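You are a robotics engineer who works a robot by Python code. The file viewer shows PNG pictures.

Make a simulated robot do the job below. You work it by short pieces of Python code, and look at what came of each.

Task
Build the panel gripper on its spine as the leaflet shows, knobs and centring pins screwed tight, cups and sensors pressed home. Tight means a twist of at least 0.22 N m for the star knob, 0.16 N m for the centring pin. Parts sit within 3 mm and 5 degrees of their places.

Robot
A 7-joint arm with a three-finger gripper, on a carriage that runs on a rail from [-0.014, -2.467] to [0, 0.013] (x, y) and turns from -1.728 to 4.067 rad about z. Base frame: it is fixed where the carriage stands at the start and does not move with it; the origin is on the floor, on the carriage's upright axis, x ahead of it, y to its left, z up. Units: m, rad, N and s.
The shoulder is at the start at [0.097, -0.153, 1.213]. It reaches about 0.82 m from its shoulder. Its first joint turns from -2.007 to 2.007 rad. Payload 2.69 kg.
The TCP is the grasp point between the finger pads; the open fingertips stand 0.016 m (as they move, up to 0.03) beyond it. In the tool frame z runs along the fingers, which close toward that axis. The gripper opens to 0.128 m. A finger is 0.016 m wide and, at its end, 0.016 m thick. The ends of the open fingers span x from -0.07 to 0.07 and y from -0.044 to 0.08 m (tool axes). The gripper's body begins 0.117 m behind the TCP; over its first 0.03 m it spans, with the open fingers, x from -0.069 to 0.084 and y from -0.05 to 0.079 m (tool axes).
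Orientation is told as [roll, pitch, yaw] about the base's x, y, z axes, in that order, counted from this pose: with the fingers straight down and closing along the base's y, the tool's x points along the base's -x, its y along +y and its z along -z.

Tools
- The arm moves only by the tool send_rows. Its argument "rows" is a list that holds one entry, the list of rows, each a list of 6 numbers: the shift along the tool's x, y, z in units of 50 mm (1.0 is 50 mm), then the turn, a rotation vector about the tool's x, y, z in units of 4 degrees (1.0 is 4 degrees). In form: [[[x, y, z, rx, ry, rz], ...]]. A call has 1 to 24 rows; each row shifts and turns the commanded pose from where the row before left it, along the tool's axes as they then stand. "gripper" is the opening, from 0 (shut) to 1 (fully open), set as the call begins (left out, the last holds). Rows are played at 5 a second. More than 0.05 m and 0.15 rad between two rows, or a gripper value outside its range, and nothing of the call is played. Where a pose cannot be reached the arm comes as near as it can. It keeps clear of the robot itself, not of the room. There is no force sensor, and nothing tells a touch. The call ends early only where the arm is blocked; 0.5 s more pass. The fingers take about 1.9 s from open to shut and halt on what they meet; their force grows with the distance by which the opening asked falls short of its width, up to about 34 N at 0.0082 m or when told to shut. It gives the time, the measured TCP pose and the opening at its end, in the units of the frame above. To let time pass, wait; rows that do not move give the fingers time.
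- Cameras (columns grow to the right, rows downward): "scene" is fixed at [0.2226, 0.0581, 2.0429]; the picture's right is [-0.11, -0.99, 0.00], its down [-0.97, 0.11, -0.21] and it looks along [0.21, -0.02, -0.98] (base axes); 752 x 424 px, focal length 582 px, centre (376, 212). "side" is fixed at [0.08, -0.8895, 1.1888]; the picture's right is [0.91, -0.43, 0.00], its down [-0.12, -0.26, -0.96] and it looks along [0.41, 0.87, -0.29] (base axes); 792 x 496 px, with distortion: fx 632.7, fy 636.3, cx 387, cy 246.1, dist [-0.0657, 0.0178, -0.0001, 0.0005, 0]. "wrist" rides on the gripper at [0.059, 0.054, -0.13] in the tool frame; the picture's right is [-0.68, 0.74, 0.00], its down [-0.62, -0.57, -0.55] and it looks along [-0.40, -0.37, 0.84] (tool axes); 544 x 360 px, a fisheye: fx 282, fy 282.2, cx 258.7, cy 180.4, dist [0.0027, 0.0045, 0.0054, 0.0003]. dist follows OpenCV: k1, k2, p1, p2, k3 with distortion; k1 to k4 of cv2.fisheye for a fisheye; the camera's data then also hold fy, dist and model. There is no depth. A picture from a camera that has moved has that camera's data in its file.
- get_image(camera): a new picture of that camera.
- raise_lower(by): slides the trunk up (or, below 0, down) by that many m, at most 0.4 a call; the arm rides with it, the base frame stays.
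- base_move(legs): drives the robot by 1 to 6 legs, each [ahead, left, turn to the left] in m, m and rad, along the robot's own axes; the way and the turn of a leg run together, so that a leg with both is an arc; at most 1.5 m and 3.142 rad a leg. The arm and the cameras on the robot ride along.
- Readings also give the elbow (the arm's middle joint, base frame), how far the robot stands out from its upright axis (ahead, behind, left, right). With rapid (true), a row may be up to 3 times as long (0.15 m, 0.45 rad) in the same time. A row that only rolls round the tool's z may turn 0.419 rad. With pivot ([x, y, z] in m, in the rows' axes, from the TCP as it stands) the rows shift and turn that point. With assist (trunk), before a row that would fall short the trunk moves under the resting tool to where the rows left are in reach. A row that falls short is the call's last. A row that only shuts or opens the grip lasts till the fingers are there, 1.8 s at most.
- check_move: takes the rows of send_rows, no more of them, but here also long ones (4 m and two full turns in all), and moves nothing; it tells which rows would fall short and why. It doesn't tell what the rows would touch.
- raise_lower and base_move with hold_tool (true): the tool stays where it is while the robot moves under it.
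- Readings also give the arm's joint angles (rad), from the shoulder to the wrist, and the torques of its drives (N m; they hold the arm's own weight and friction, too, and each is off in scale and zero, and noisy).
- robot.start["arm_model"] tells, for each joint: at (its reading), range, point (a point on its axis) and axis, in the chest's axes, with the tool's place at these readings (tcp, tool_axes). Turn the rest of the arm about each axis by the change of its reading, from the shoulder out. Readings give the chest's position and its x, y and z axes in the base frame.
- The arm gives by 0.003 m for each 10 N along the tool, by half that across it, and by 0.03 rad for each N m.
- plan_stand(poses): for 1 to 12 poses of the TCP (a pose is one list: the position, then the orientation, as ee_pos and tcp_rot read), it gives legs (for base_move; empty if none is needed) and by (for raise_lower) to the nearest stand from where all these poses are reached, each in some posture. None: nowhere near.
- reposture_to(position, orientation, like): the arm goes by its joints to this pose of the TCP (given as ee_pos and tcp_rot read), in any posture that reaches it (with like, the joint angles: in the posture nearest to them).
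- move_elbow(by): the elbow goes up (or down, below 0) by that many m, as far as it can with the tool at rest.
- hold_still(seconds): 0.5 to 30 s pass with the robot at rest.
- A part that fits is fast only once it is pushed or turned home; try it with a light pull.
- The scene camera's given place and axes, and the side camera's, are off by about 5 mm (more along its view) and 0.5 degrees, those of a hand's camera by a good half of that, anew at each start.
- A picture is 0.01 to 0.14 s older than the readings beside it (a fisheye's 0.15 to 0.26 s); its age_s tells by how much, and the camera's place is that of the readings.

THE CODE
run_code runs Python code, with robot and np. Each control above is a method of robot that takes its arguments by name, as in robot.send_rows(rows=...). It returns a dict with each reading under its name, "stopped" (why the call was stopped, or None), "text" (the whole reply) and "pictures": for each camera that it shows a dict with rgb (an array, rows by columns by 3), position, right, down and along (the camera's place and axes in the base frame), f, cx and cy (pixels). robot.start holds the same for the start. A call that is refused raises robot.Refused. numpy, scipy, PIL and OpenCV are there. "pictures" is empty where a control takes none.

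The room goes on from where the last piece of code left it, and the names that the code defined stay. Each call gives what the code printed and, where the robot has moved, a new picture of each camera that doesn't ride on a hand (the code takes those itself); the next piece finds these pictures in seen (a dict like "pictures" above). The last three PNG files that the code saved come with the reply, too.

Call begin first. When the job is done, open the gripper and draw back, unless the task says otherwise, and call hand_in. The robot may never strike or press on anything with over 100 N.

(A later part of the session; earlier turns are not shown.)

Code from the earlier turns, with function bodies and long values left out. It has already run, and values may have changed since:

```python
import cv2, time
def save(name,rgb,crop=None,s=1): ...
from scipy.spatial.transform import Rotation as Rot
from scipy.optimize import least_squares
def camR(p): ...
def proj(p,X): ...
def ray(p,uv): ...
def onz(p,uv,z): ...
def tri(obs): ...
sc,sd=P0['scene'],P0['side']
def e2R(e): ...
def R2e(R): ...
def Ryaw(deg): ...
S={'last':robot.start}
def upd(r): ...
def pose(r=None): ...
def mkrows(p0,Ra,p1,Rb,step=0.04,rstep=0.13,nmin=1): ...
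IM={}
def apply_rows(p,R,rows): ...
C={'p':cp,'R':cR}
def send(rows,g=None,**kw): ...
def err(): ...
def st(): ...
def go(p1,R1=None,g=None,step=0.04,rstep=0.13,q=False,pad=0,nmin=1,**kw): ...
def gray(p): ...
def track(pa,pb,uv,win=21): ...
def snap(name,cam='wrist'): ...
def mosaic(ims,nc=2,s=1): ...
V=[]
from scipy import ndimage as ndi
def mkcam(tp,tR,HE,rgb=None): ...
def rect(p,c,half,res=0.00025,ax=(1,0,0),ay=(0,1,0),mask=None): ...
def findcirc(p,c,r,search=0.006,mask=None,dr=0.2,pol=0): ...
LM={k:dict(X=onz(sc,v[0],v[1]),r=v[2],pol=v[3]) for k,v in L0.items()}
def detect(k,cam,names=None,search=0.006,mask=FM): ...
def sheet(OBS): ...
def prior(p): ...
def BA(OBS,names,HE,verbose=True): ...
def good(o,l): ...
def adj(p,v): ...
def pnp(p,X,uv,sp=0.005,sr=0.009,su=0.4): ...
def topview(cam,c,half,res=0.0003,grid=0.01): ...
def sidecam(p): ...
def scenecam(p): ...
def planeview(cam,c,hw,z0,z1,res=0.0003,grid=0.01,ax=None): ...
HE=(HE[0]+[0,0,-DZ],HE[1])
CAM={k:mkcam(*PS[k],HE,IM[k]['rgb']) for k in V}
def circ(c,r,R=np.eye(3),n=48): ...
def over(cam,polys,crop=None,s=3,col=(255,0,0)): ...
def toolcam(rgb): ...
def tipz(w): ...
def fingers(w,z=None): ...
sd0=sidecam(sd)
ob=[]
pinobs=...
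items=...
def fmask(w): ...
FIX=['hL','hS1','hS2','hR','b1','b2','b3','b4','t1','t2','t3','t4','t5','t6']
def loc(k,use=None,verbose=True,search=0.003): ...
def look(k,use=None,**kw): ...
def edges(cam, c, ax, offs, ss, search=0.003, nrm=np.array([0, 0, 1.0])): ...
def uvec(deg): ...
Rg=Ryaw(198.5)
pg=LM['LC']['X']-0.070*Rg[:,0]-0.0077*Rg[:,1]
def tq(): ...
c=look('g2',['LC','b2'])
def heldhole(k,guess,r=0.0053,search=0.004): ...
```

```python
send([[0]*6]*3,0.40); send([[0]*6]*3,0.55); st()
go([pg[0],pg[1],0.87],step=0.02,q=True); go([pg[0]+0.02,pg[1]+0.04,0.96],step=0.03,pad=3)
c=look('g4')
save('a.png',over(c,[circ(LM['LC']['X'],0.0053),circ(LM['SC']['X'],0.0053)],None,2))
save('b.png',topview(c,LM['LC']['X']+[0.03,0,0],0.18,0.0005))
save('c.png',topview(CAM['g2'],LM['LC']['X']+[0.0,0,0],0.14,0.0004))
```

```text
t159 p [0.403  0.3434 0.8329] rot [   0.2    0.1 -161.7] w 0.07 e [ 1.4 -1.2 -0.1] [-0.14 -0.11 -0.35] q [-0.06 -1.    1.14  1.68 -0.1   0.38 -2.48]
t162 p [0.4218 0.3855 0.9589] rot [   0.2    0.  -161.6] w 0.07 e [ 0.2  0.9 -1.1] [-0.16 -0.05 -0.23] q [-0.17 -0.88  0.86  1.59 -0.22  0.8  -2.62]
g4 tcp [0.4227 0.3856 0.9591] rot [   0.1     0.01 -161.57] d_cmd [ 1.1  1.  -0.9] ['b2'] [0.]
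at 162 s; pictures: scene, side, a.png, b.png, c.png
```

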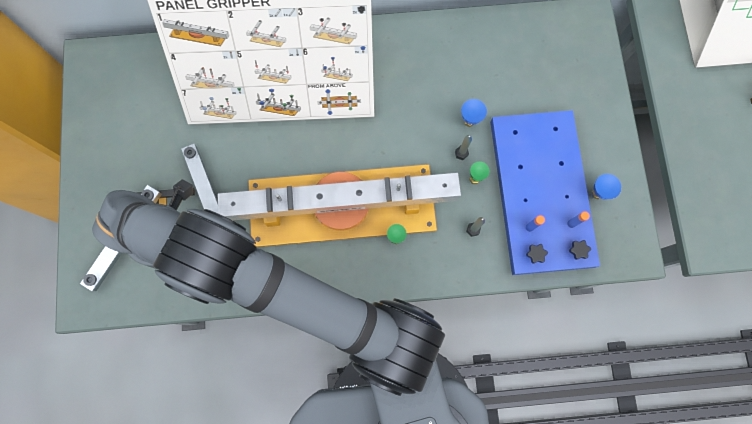

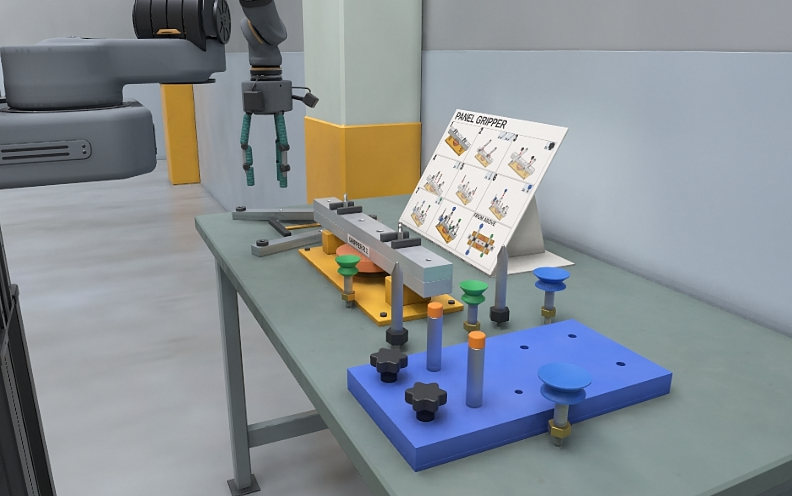

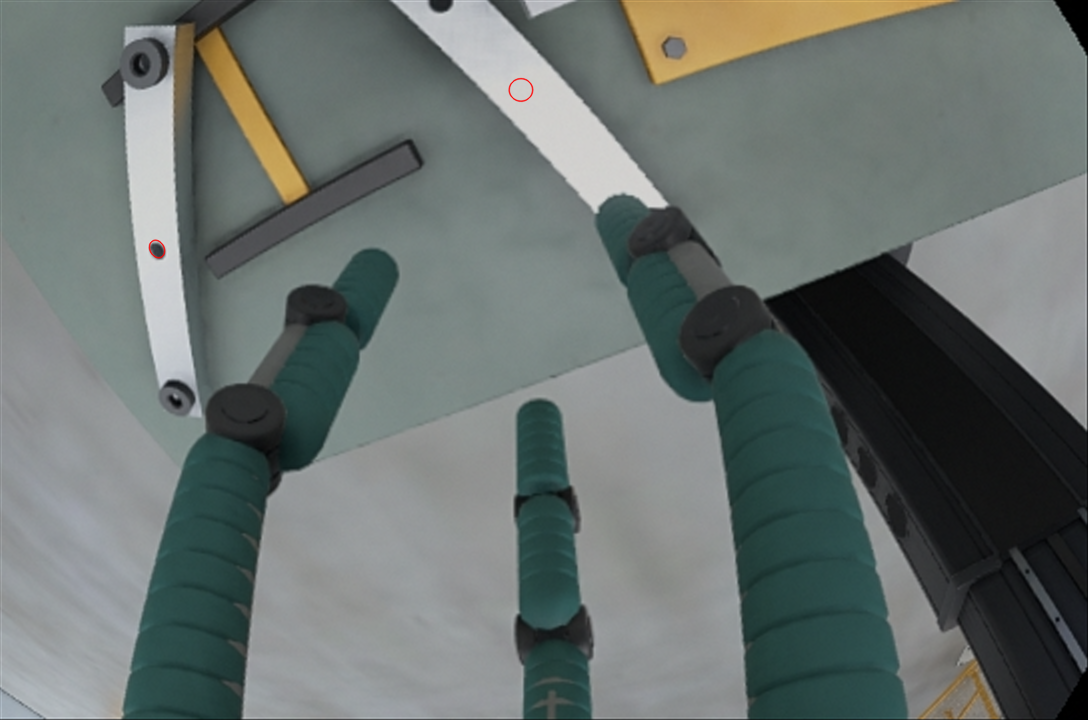

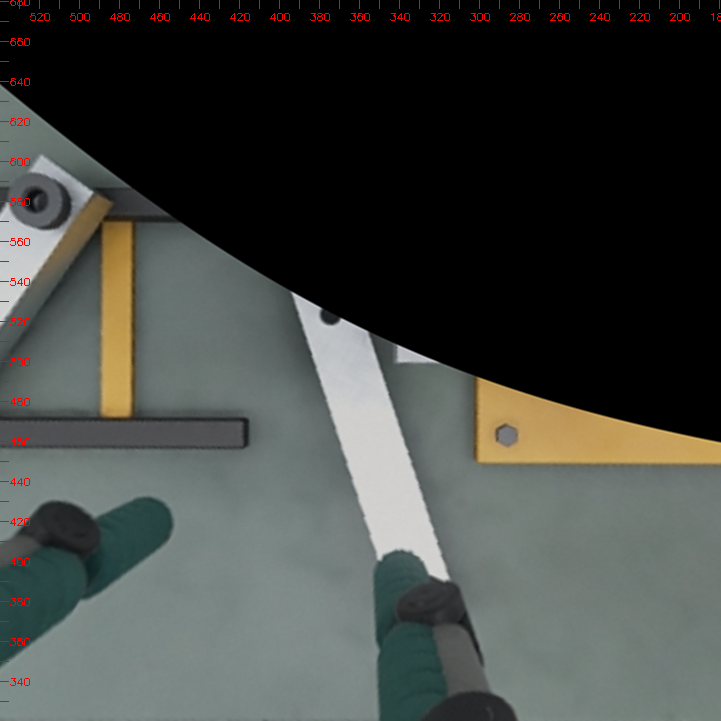

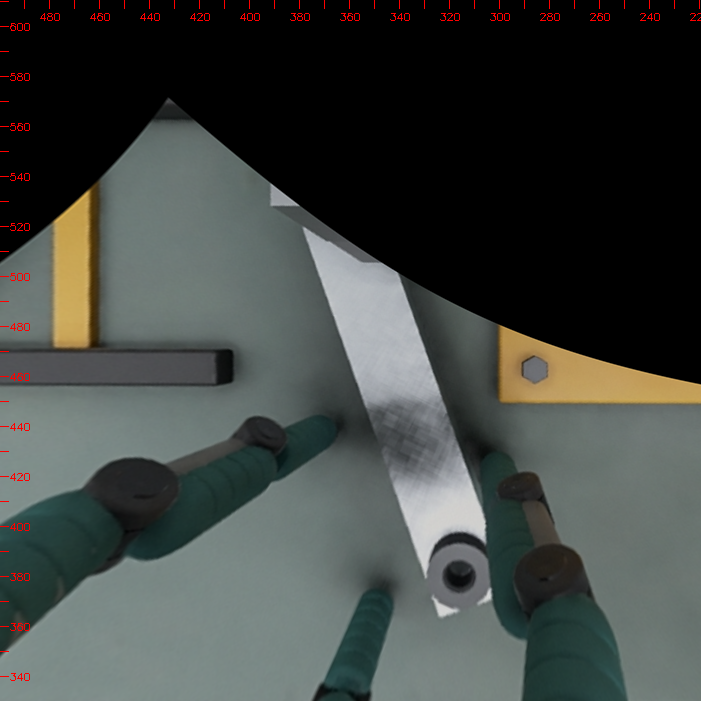

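```python
go([0.4545,0.3603,0.96],pad=3)
c=look('g5')
o=findcirc(c,[0.5235,0.3745,0.8207],0.0053,0.006,c['mask'],pol=1); print(o['X'],o['r'],o['rms'],o['frac'])
print(edges(c,np.array([0.5235,0.3745,0.8207]),uvec(18.5),[-0.015,0.015],np.arange(-0.12,0.02,0.004)))
Rg=Ryaw(18.8+180); pg=np.array([0.5235,0.3745,0])-0.070*Rg[:,0]-0.0083*Rg[:,1]; pg[2]=0.833
go([pg[0],pg[1],0.87],Rg,step=0.02,pad=2)
c=look('g6'); print(edges(c,np.array([0.5235,0.3745,0.8207]),uvec(18.5),[-0.015,0.015],np.arange(-0.12,-0.02,0.004)))
save('a.png',mosaic([IM['g5']['rgb'],over(c,[pg+P@Rg.T for P in fingers(0.07)],None,1)],2,1.5))
```

```text
t163 p [0.4544 0.3606 0.9577] rot [   0.2    0.  -161.7] w 0.07 e [-0.1  0.3 -2.3] [-0.22 -0.07 -0.35] q [-0.12 -0.84  0.86  1.59 -0.22  0.81 -2.7 ]
g5 tcp [0.4549 0.3605 0.9581] rot [   0.13   -0.02 -161.6 ] d_cmd [ 0.4  0.2 -1.9] ['hL', 'b2'] [0.1 0.2]
[0.5239 0.3743 0.8207] 0.005183890871666031 0.07402428499033897 1.0
[(np.float64(-15.45), np.float64(-0.36), 29, 0.11), (np.float64(14.99), np.float64(-0.53), 35, 0.13)]
t164 p [0.4536 0.3611 0.8726] rot [  -0.1    0.1 -161.2] w 0.07 e [-1.   1.3  2.6] [ 0.15 -0.07 -0.03] q [-0.12 -0.84  1.09  1.53 -0.15  0.59 -2.66]
g6 tcp [0.4553 0.361  0.8711] rot [  -0.07    0.07 -161.19] d_cmd [0.7 1.2 1.1] ['hL', 'b2'] [0.  0.1]
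[(np.float64(-13.79), np.float64(0.73), 15, 0.27), (np.float64(15.4), np.float64(-0.39), 25, 0.1)]
at 164 s; pictures: scene, side, a.png
```

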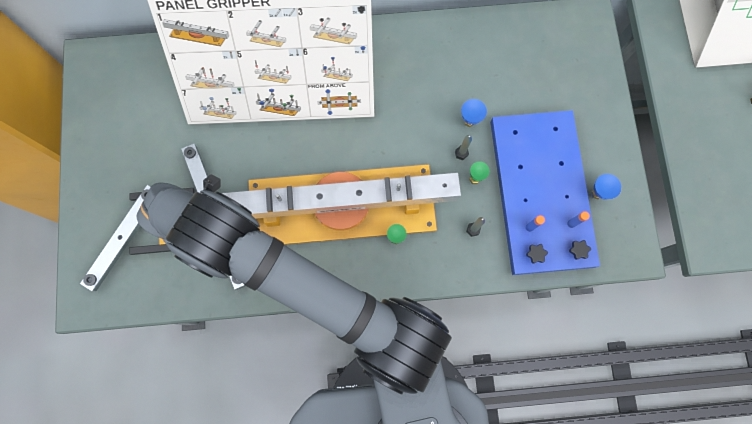

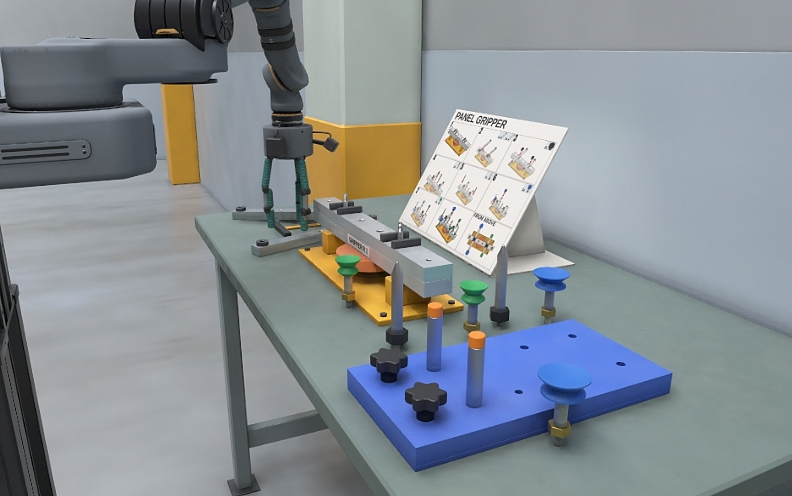

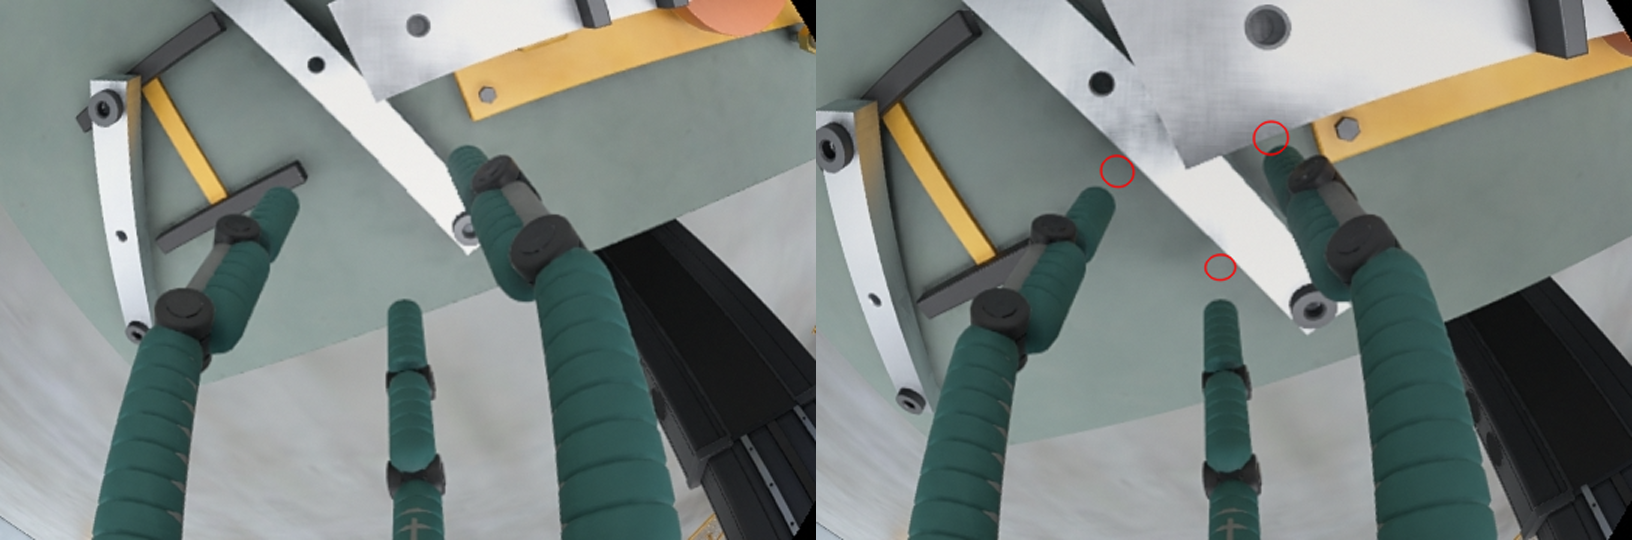

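```python
Rg=Ryaw(198.3)
go(pg,Rg,step=0.01,pad=3); print(tq())
c=look('g7')
for g in [0.42,0.36,0.3,0.0]:
    send([[0]*6]*3,g); st()
print(tq())
c=look('g8'); 
go(pg+[0,0,0.025],step=0.006,pad=3); print(tq())
c=look('g9'); 
try:
    heldhole('g8',[0.07,0.008,0.0123]); heldhole('g9',[0.07,0.008,0.0123])
except Exception as e: print(e)
save('a.png',mosaic([IM[k]['rgb'] for k in ['g7','g8','g9']],2,1.5))
```

```text
t166 p [0.4553 0.3612 0.8341] rot [  -0.1    0.1 -161.7] w 0.07 e [0.7 1.4 1.1] [ 0.09 -0.09 -0.05] q [-0.13 -0.82  1.2   1.48 -0.13  0.53 -2.64]
[ -0.73  -0.17 -15.77  -3.06  -0.11  -0.03   0.04]
g7 tcp [0.4558 0.3606 0.8346] rot [  -0.05    0.04 -161.74] d_cmd [1.3 0.8 1.6] [] []
t167 p [0.4553 0.3612 0.8341] rot [  -0.1    0.1 -161.7] w 0.0542 e [0.7 1.4 1.1] [ 0.09 -0.09 -0.05] q [-0.13 -0.82  1.2   1.48 -0.13  0.54 -2.64]
t168 p [0.4553 0.3612 0.8341] rot [  -0.1    0.1 -161.7] w 0.046 e [0.7 1.4 1.1] [ 0.09 -0.09 -0.05] q [-0.13 -0.82  1.2   1.48 -0.13  0.54 -2.64]
t169 p [0.4555 0.3609 0.8341] rot [  -0.2    0.1 -162.1] w 0.0453 e [0.9 1.1 1.1] [ 0.18 -0.   -0.45] q [-0.13 -0.82  1.2   1.48 -0.14  0.54 -2.64]
t170 p [0.4554 0.3607 0.8341] rot [   0.1    0.1 -162.2] w 0.045 e [0.8 0.9 1.1] [-0.02 -0.13 -0.5 ] q [-0.14 -0.82  1.2   1.48 -0.14  0.54 -2.63]
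[ -1.15  -0.15 -15.6   -3.68  -0.11  -0.04   0.01]
g8 tcp [0.4553 0.3606 0.8344] rot [   0.02    0.07 -161.97] d_cmd [0.7 0.8 1.4] [] []
t172 p [0.4547 0.3614 0.8566] rot [   0.3   -0.3 -162. ] w 0.045 e [ 0.1  1.6 -1.4] [-0.36  0.18 -0.33] q [-0.13 -0.83  1.13  1.51 -0.15  0.58 -2.65]
[ -1.09   0.14 -17.53  -4.76  -0.12  -0.22   0.  ]
g9 tcp [0.4553 0.3613 0.8569] rot [   0.12   -0.16 -161.92] d_cmd [ 0.8  1.5 -1.1] [] []
g8 hole in tool [68.1372  8.6098 12.3   ] r 5.33 rms 0.12 frac 1.00
  edges [(np.float64(-14.95), np.float64(0.18), 35, 0.03), (np.float64(14.98), np.float64(0.08), 28, 1.14)]
g9 hole in tool [68.1015  8.5906 12.3   ] r 5.37 rms 0.11 frac 1.00
  edges [(np.float64(-15.01), np.float64(0.13), 35, 0.03), (np.float64(14.78), np.float64(0.29), 28, 0.22)]
at 172 s; pictures: scene, side, a.png
```

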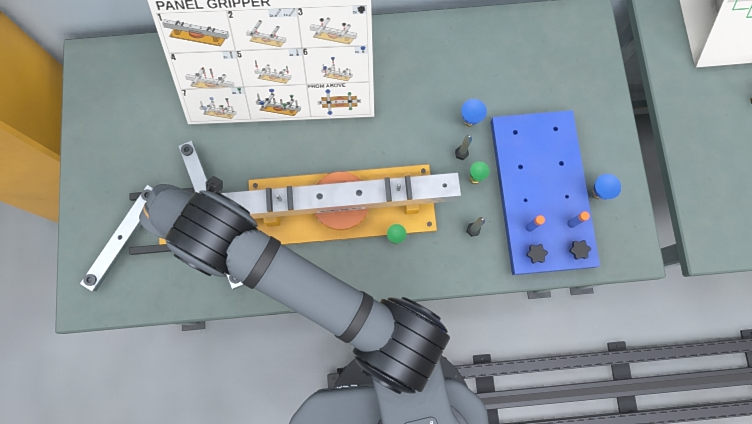

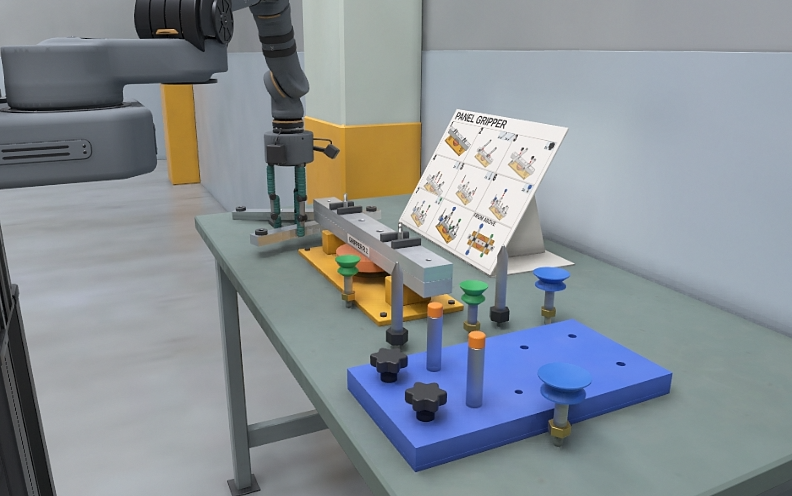

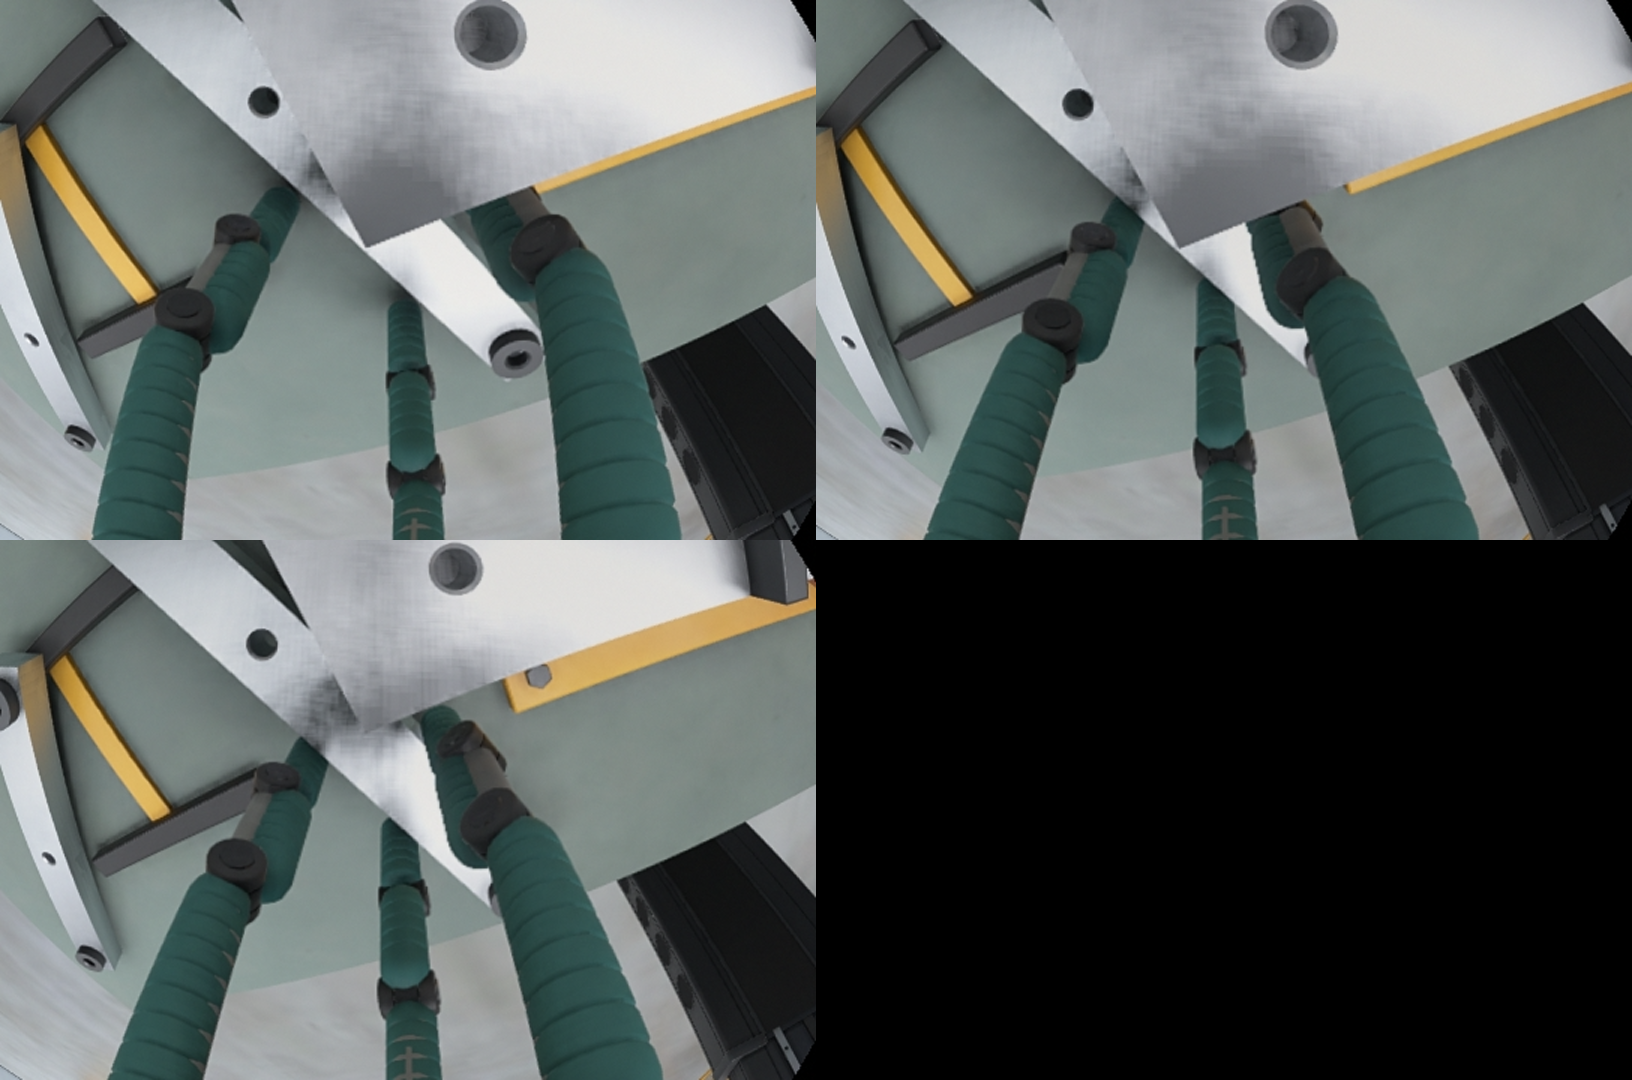

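```python
SPC=(LM['hL']['X']+LM['hR']['X']+LM['hS1']['X']+LM['hS2']['X'])/4
SPY=LM['hL']['X']-LM['hR']['X']; SPY[2]=0; SPY/=np.linalg.norm(SPY); SPX=np.array([SPY[1],-SPY[0],0]); SPA=np.degrees(np.arctan2(SPX[1],SPX[0]))
studL=SPC+0.12*SPY; studR=SPC-0.12*SPY; print(SPC,SPA,studL,studR)
go(C['p']+[-0.004,0.014,0.0],step=0.01,q=True)
go([C['p'][0],C['p'][1],0.995],step=0.02)
Rp=Ryaw(180+SPA); hT=np.array([0.0682,0.0082,0.0135])
pp=studL-Rp@hT; pp[2]=0.995
go(pp,Rp,step=0.02,rstep=0.06,pad=3)
go([pp[0],pp[1],0.971],step=0.01,pad=3)
c=look('h1'); heldhole('h1',hT)
def vline(c,z0,z1): return np.array([[c[0],c[1],z] for z in np.linspace(z0,z1,10)])
save('a.png',over(c,[circ(studL+[0,0,0.032],0.004),circ(LM['hL']['X'],0.0046),circ(LM['hS1']['X'],0.0065)],None,2))
print('hole world',c['tp']+c['tR']@hT,studL)
```

```text
[0.5208 0.0991 0.8999] -0.38490796764506424 [0.5217 0.2191 0.8999] [ 0.52   -0.0209  0.8999]
t174 p [0.4528 0.3753 0.9964] rot [   0.1    0.1 -161.6] w 0.045 e [2.2 1.5 1.4] [-0.07 -0.14  0.07] q [-0.17 -0.8   0.79  1.55 -0.25  0.94 -2.74]
t177 p [0.4532 0.2282 0.9944] rot [ -0.1  -0.1 179.4] w 0.045 e [-0.3  0.5 -0.6] [ 0.12  0.11 -0.22] q [ 0.21 -1.03  0.63  1.94 -0.17  0.67 -2.48]
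t178 p [0.4535 0.2298 0.9707] rot [ -0.1  -0.1 179.4] w 0.045 e [-0.   2.1 -0.3] [ 0.12  0.11 -0.22] q [ 0.25 -1.08  0.7   1.91 -0.15  0.61 -2.46]
h1 tcp [0.4544 0.2286 0.97  ] rot [ -0.06  -0.08 179.51] d_cmd [ 0.9  0.8 -1. ] ['hL'] [0.]
h1 hole in tool [68.1367  8.0852 13.5   ] r 5.51 rms 0.07 frac 1.00
  edges [(np.float64(-14.97), np.float64(0.13), 36, 0.04), (np.float64(14.99), np.float64(0.18), 28, 0.03)]
hole world [0.5225 0.2198 0.9564] [0.5217 0.2191 0.8999]
at 178 s; pictures: scene, side, a.png
```

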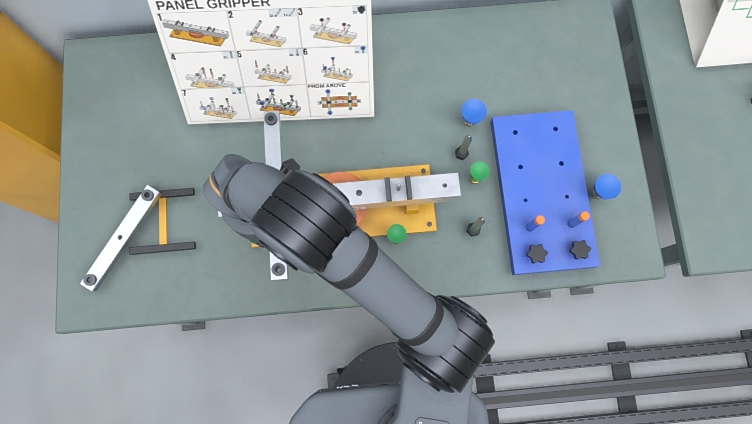

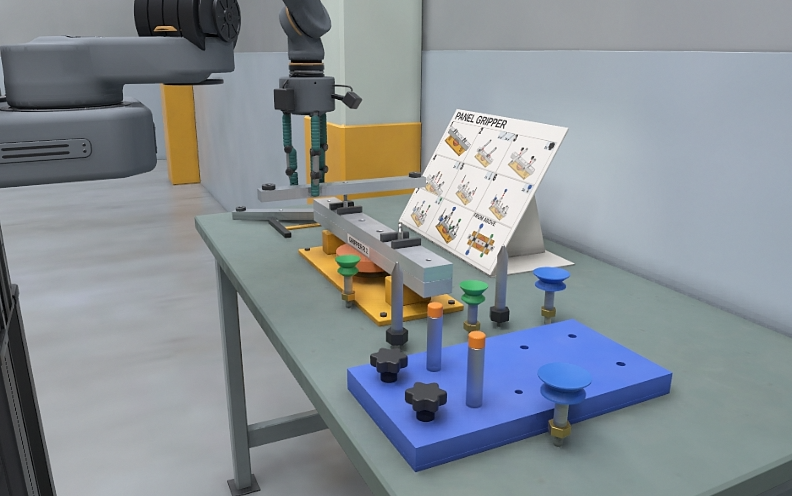

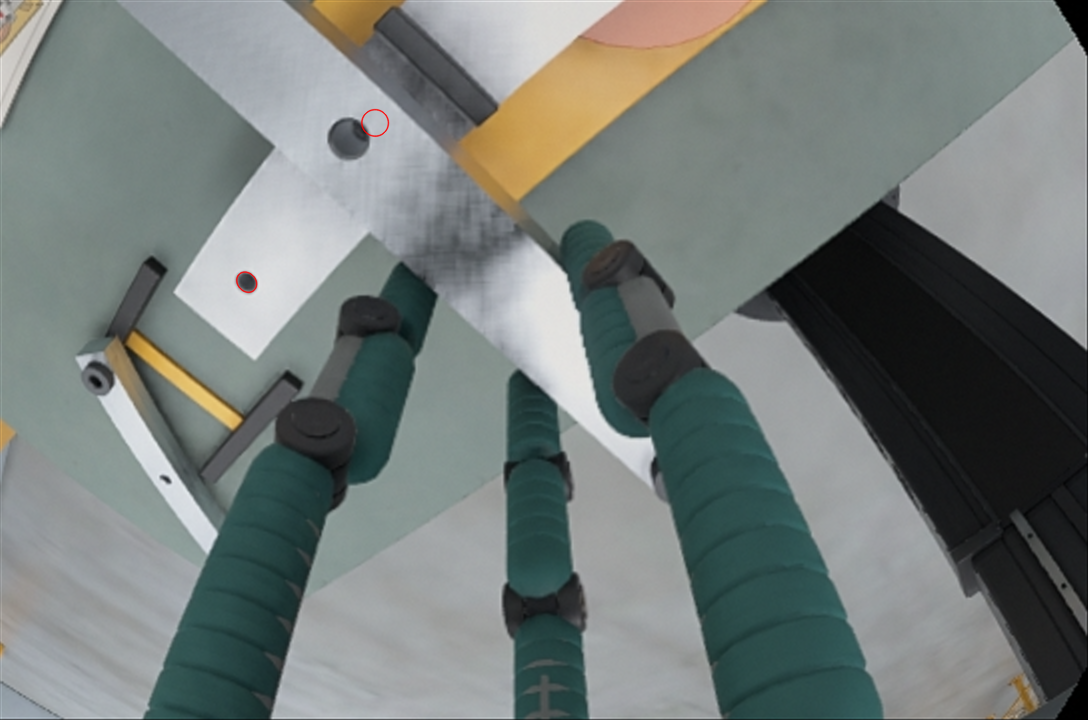

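```python
AM=robot.start['arm_model']
def fk(q):
    T=np.eye(3); t=np.zeros(3); P=[];A=[]
    for i in range(7):
        a=np.array(AM['axis'][i]); a=a/np.linalg.norm(a); p=np.array(AM['point'][i])
        P.append(T@p+t); A.append(T@a)
        Ri=Rot.from_rotvec(a*(q[i]-AM['at'][i])).as_matrix()
        t=t+T@(p-Ri@p); T=T@Ri
    tcp=T@np.array(AM['tcp'])+t; P=np.array(P);A=np.array(A)
    return tcp,T@np.array(AM['tool_axes']).T,np.vstack([np.cross(A,tcp-P).T,A.T])
def wrench(tau0):
    q=S['last']['joint angles']; _,_,J=fk(q); d=tq()-tau0; w=1/np.array([0.6,0.5,0.6,0.4,0.08,0.08,0.05])
    A=J[[0,1,2,5]].T; x=np.linalg.lstsq(A*w[:,None],-d*w,rcond=None)[0]
    return x   # force of the world on the tool (base axes), and torque about z
def descend(z1,dz=0.003,flim=12,elim=4.0,tau0=None,pad=0,cb=None):
    tau0=tq() if tau0 is None else tau0; e0=0
    while C['p'][2]>z1+1e-6:
        p=C['p'].copy(); p[2]=max(z1,p[2]-dz); go(p,q=True,pad=pad)
        e,a=err(); w=wrench(tau0)
        print('z %.4f'%C['p'][2],'e',e.round(1),'a',a.round(1),'F',w[:3].round(1),'Mz %.2f'%w[3],'w',S['last']['grip_width'])
        if cb: cb()
        if w[2]>flim or e[2]>elim or S['last']['stopped']: print('contact'); return False
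    return True
go(C['p']+[-0.0007,-0.0006,-0.002],pad=2); tau0=tq()
ok=descend(0.948,tau0=tau0,flim=8,elim=3)
c=look('h2'); print('hole world',c['tp']+c['tR']@hT,studL)
save('a.png',over(c,[circ(studL+[0,0,0.032],0.004)],(60,0,320,200),4))
```

```text
t179 p [0.4524 0.2286 0.9671] rot [ -0.1  -0.1 179.4] w 0.045 e [-0.4  1.5 -1.9] [ 0.12  0.11 -0.22] q [ 0.25 -1.09  0.7   1.92 -0.15  0.6  -2.45]
z 0.9660 e [-0.   1.8 -1.1] a [ 0.1  0.2 -0.2] F [-0.5  0.1  1.2] Mz 0.06 w 0.045
z 0.9630 e [0.7 1.8 0.9] a [ 0.   0.2 -0.2] F [-0.1 -0.4  1.2] Mz 0.03 w 0.045
z 0.9600 e [ 1.3  0.6 -0.7] a [ 0.1  0.2 -0.2] F [ 0.1 -0.5  1.9] Mz -0.00 w 0.045
z 0.9570 e [0.1 1.4 1. ] a [ 0.1  0.2 -0.2] F [-0.7  0.1  1.3] Mz 0.03 w 0.045
z 0.9540 e [0.4 1.5 0.1] a [ 0.1  0.1 -0.2] F [-1.  -0.4  4.2] Mz -0.02 w 0.045
z 0.9510 e [0.9 2.9 3.5] a [-0.2 -0.7 -0.5] F [-0.8 -2.  10. ] Mz -0.07 w 0.045
contact
h2 tcp [0.4537 0.2289 0.9538] rot [  0.11   0.47 179.34] d_cmd [0.9 1.8 2.8] ['hL'] [0.1]
hole world [0.5219 0.2199 0.9409] [0.5217 0.2191 0.8999]
at 182 s; pictures: scene, side, a.png
```

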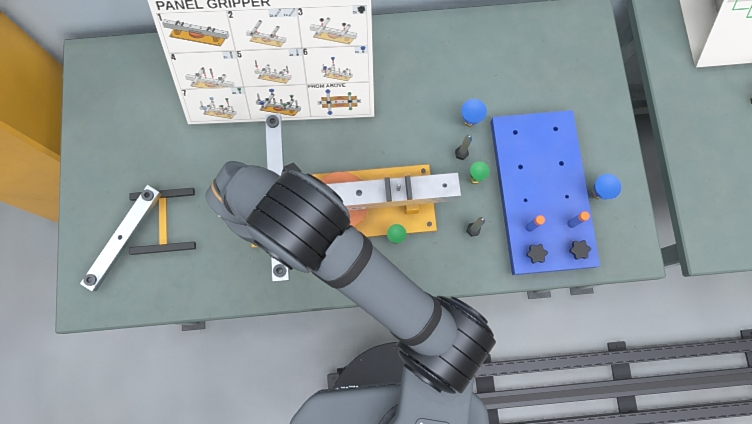

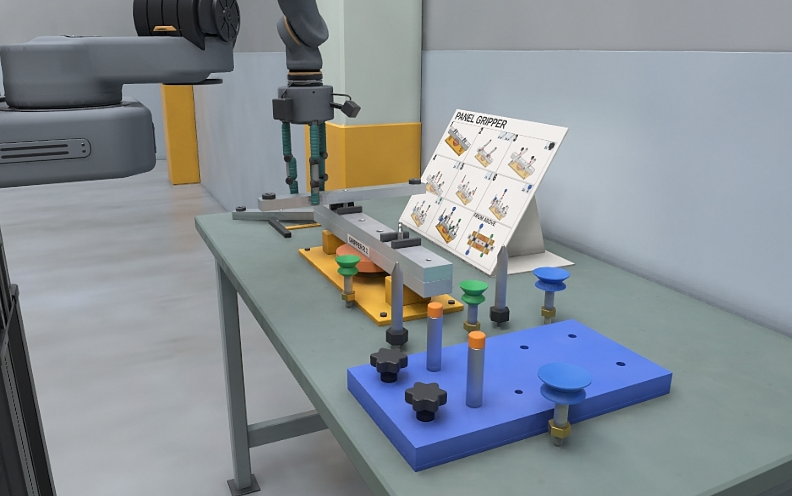

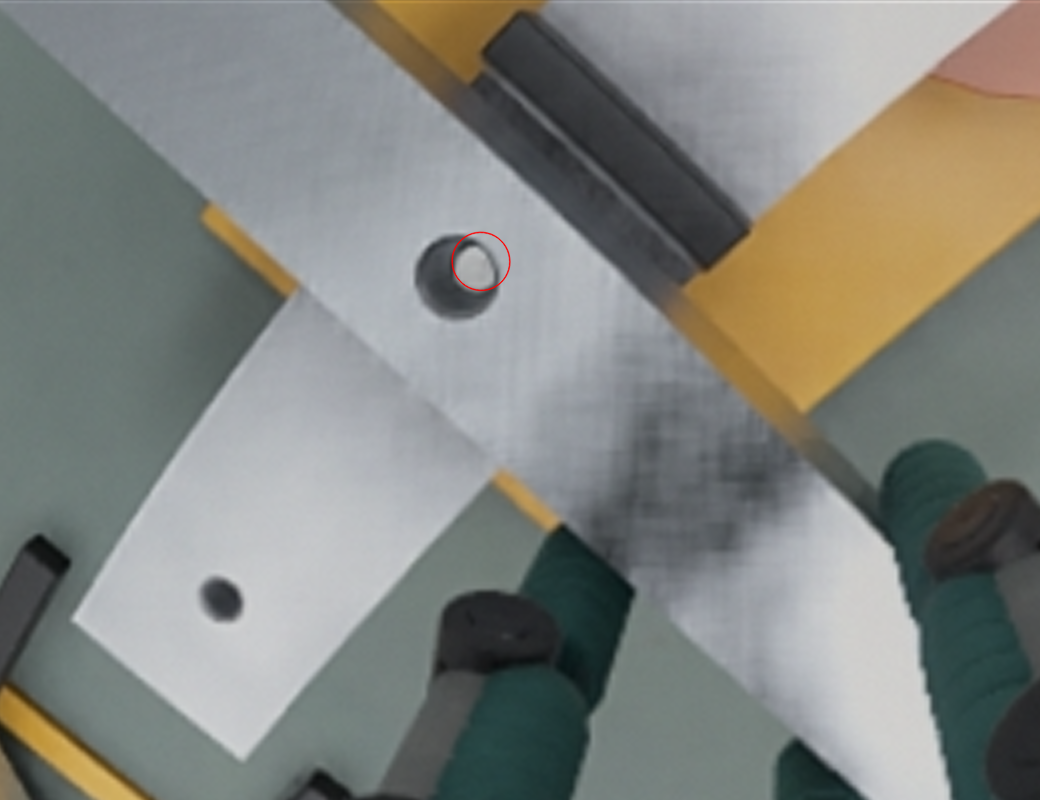

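```python
snap('h2s','side')
go(C['p']+[0,0,0.004],pad=2); print(wrench(tau0))
c=look('h3'); heldhole('h3',hT); print('hole world',c['tp']+c['tR']@hT,studL)
def zoom(cam,X,polys,half=20,s=8):
    uv=proj(cam,X)[0]; x,y=int(round(uv[0])),int(round(uv[1]))
    return over(cam,polys,(x-half,y-half,x+half,y+half),s)
top=studL+[0,0,0.032]
save('a.png',mosaic([zoom(CAM[k],studL+[0,0,0.02],[circ(top,0.004),circ(studL,0.004)]) for k in ['v0','v1','v2','v3','v8','v9','v10','h2','h3']],5))
save('b.png',planeview(sidecam(IM['h2s']),studL,0.18,0.87,0.98,0.00025,ax=SPX))
```

```text
t182 p [0.4532 0.2288 0.9547] rot [  0.    0.2 179.5] w 0.045 e [ 0.4  1.7 -0.3] [-0.   -0.17 -0.16] q [ 0.25 -1.09  0.74  1.92 -0.15  0.56 -2.43]
[-0.0575 -0.9011  4.5587 -0.0133]
h3 tcp [0.4541 0.2285 0.9544] rot [ -0.01   0.09 179.45] d_cmd [ 1.3  1.4 -0.6] ['hL'] [0.]
h3 hole in tool [68.1133  8.2258 13.5   ] r 5.56 rms 0.07 frac 1.00
  edges [(np.float64(-15.07), np.float64(0.13), 35, 0.04), (np.float64(14.87), np.float64(0.21), 28, 0.04)]
hole world [0.5222 0.2196 0.941 ] [0.5217 0.2191 0.8999]
at 182 s; pictures: scene, side, a.png, b.png
```

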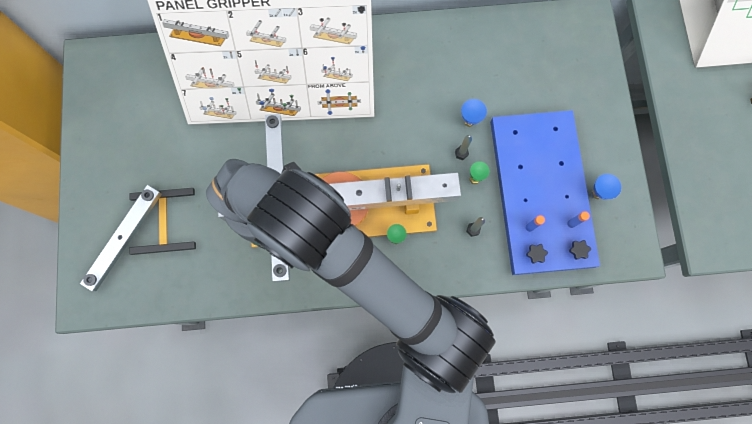

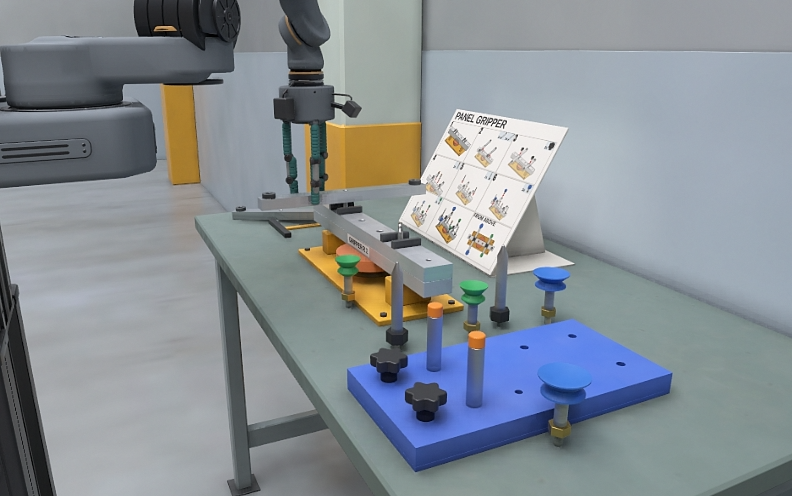

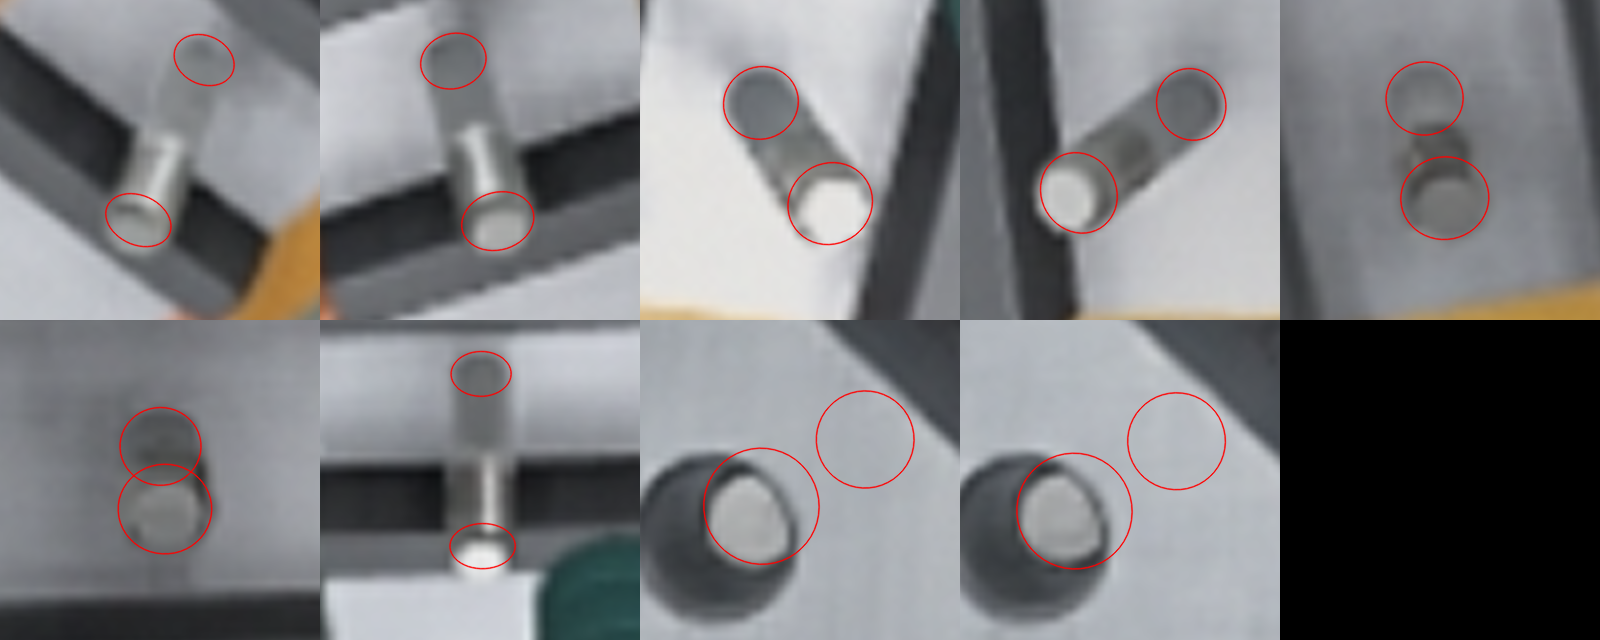

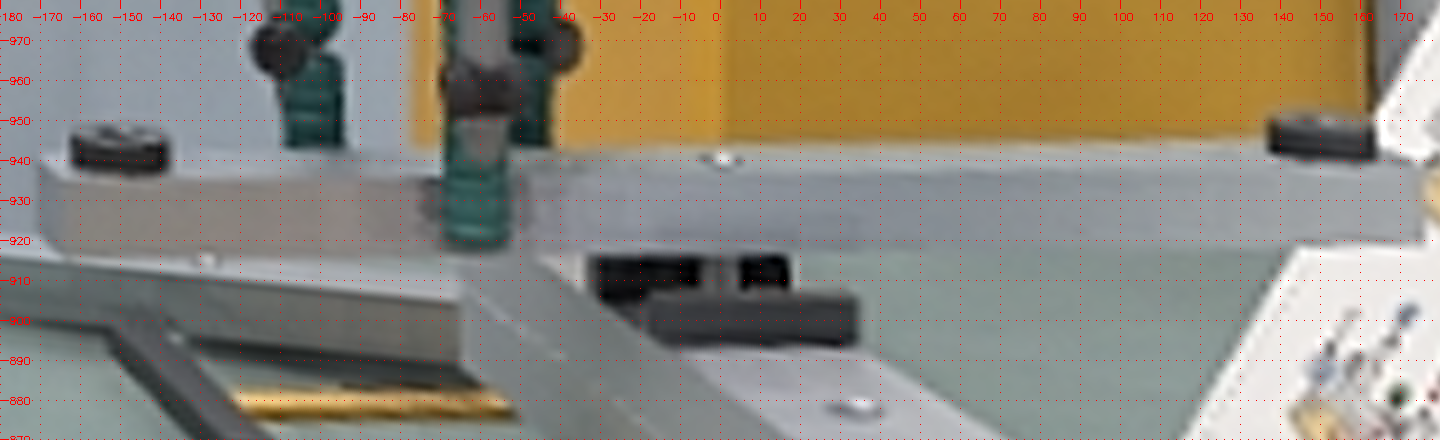

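```python
def servo(target,ptT,use=None,tol=0.0003,n=4,name='sv',gain=0.8):
    for i in range(n):
        c=look(name,use,verbose=False); w=c['tp']+c['tR']@ptT; d=np.array(target)-w; d[2]=0
        print('  servo',(d*1000).round(2),'z %.4f'%w[2],np.degrees(R2e(c['tR'])).round(2))
        if np.linalg.norm(d)<tol or i==n-1: break
        go(C['p']+gain*d,q=True,pad=2)
    return c
go(C['p']+[0,0,0.003],pad=2); tau0=tq()
hT=np.array([0.0681,0.0081,0.0135])
c=servo(studL,hT)
ok=descend(0.946,0.0015,tau0=tau0,flim=7,elim=3)
c=look('h4'); print('hole world',c['tp']+c['tR']@hT,studL)
```

```text
t183 p [0.4537 0.2281 0.9577] rot [  0.   -0.1 179.3] w 0.045 e [ 0.9  1.  -0.3] [ 0.    0.11 -0.28] q [ 0.25 -1.09  0.74  1.91 -0.14  0.57 -2.44]
  servo [-0.36 -0.82  0.  ] z 0.9439 [ -0.03  -0.06 179.45]
  servo [-0.4 -0.8  0. ] z 0.9438 [ -0.05  -0.06 179.47]
  servo [-0.16 -0.39  0.  ] z 0.9439 [ -0.08  -0.08 179.52]
  servo [0.07 1.19 0.  ] z 0.9446 [ -0.09  -0.07 179.51]
z 0.9565 e [1.3 0.8 0.4] a [ 0.2  0.1 -0.1] F [0.  0.5 0.5] Mz 0.05 w 0.045
z 0.9550 e [0.3 1.3 0.7] a [ 0.2  0.1 -0.1] F [0.4 1.2 0.6] Mz 0.08 w 0.045
z 0.9535 e [-0.3  2.1  1.8] a [0.1 0.1 0.1] F [-0.3  2.8  2.1] Mz 0.18 w 0.045
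z 0.9520 e [-0.6 -0.   1.3] a [ 0.1 -0.7 -0.1] F [0.6 1.9 5.1] Mz 0.08 w 0.045
z 0.9505 e [-0.7 -0.2  2.5] a [ 0.2 -0.9 -0. ] F [0.5 2.5 9.5] Mz 0.12 w 0.045
contact
h4 tcp [0.4529 0.2261 0.9542] rot [ -0.1    0.54 179.62] d_cmd [0.9 0.6 3.7] ['hL'] [0.1]
hole world [0.5211 0.2176 0.9413] [0.5217 0.2191 0.8999]
at 188 s; pictures: scene, side
```

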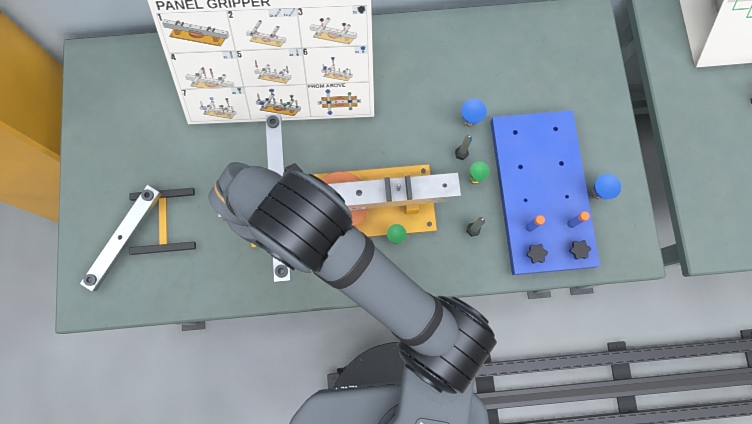

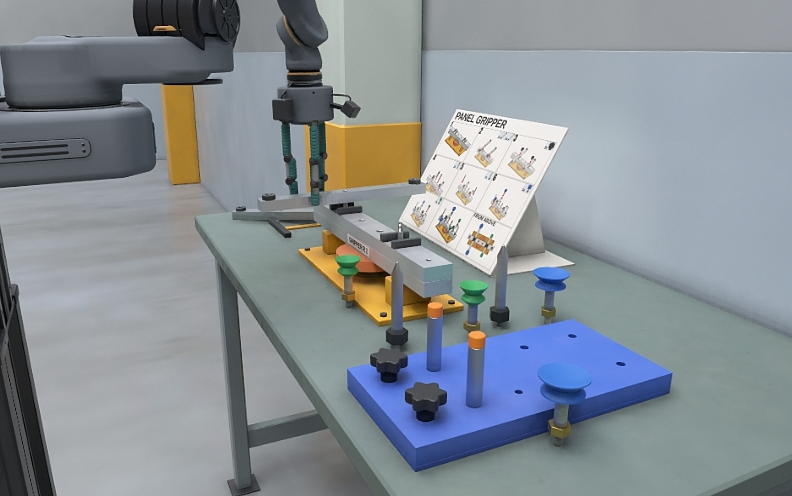

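```python
go(C['p']+[0,0,0.001],q=True)
for i in range(6):
    go(C['p']+[0.0001,0.0004,0],q=True,pad=1)
    c=look('h4',verbose=False); w=c['tp']+c['tR']@hT; print(((w-studL)*1000).round(2),wrench(tau0).round(2),err()[0].round(1))
    if w[2]<0.9395: break
save('a.png',over(c,[circ(studL+[0,0,0.034],0.003)],(60,0,320,200),4))
```

```text
[-0.42 -0.89 40.89] [0.98 1.8  6.63 0.1 ] [-0.6 -0.4  1.8]
[-0.4  -0.93 40.87] [1.24 1.94 6.92 0.12] [-0.7 -0.8  1.8]
[-0.34 -0.8  40.68] [ 1.68 -0.28  7.07 -0.01] [-0.9 -0.9  1.6]
[-0.4  -1.27 41.4 ] [-0.7  -1.31  8.36 -0.07] [0.5 0.4 3.3]
[-0.1  -1.29 41.43] [-0.46 -1.22  8.38 -0.06] [ 0.4 -0.   3.3]
[-0.24 -1.07 41.04] [-0.36 -0.94 10.32 -0.08] [ 0.2 -0.4  3.1]
at 191 s; pictures: scene, side, a.png
```

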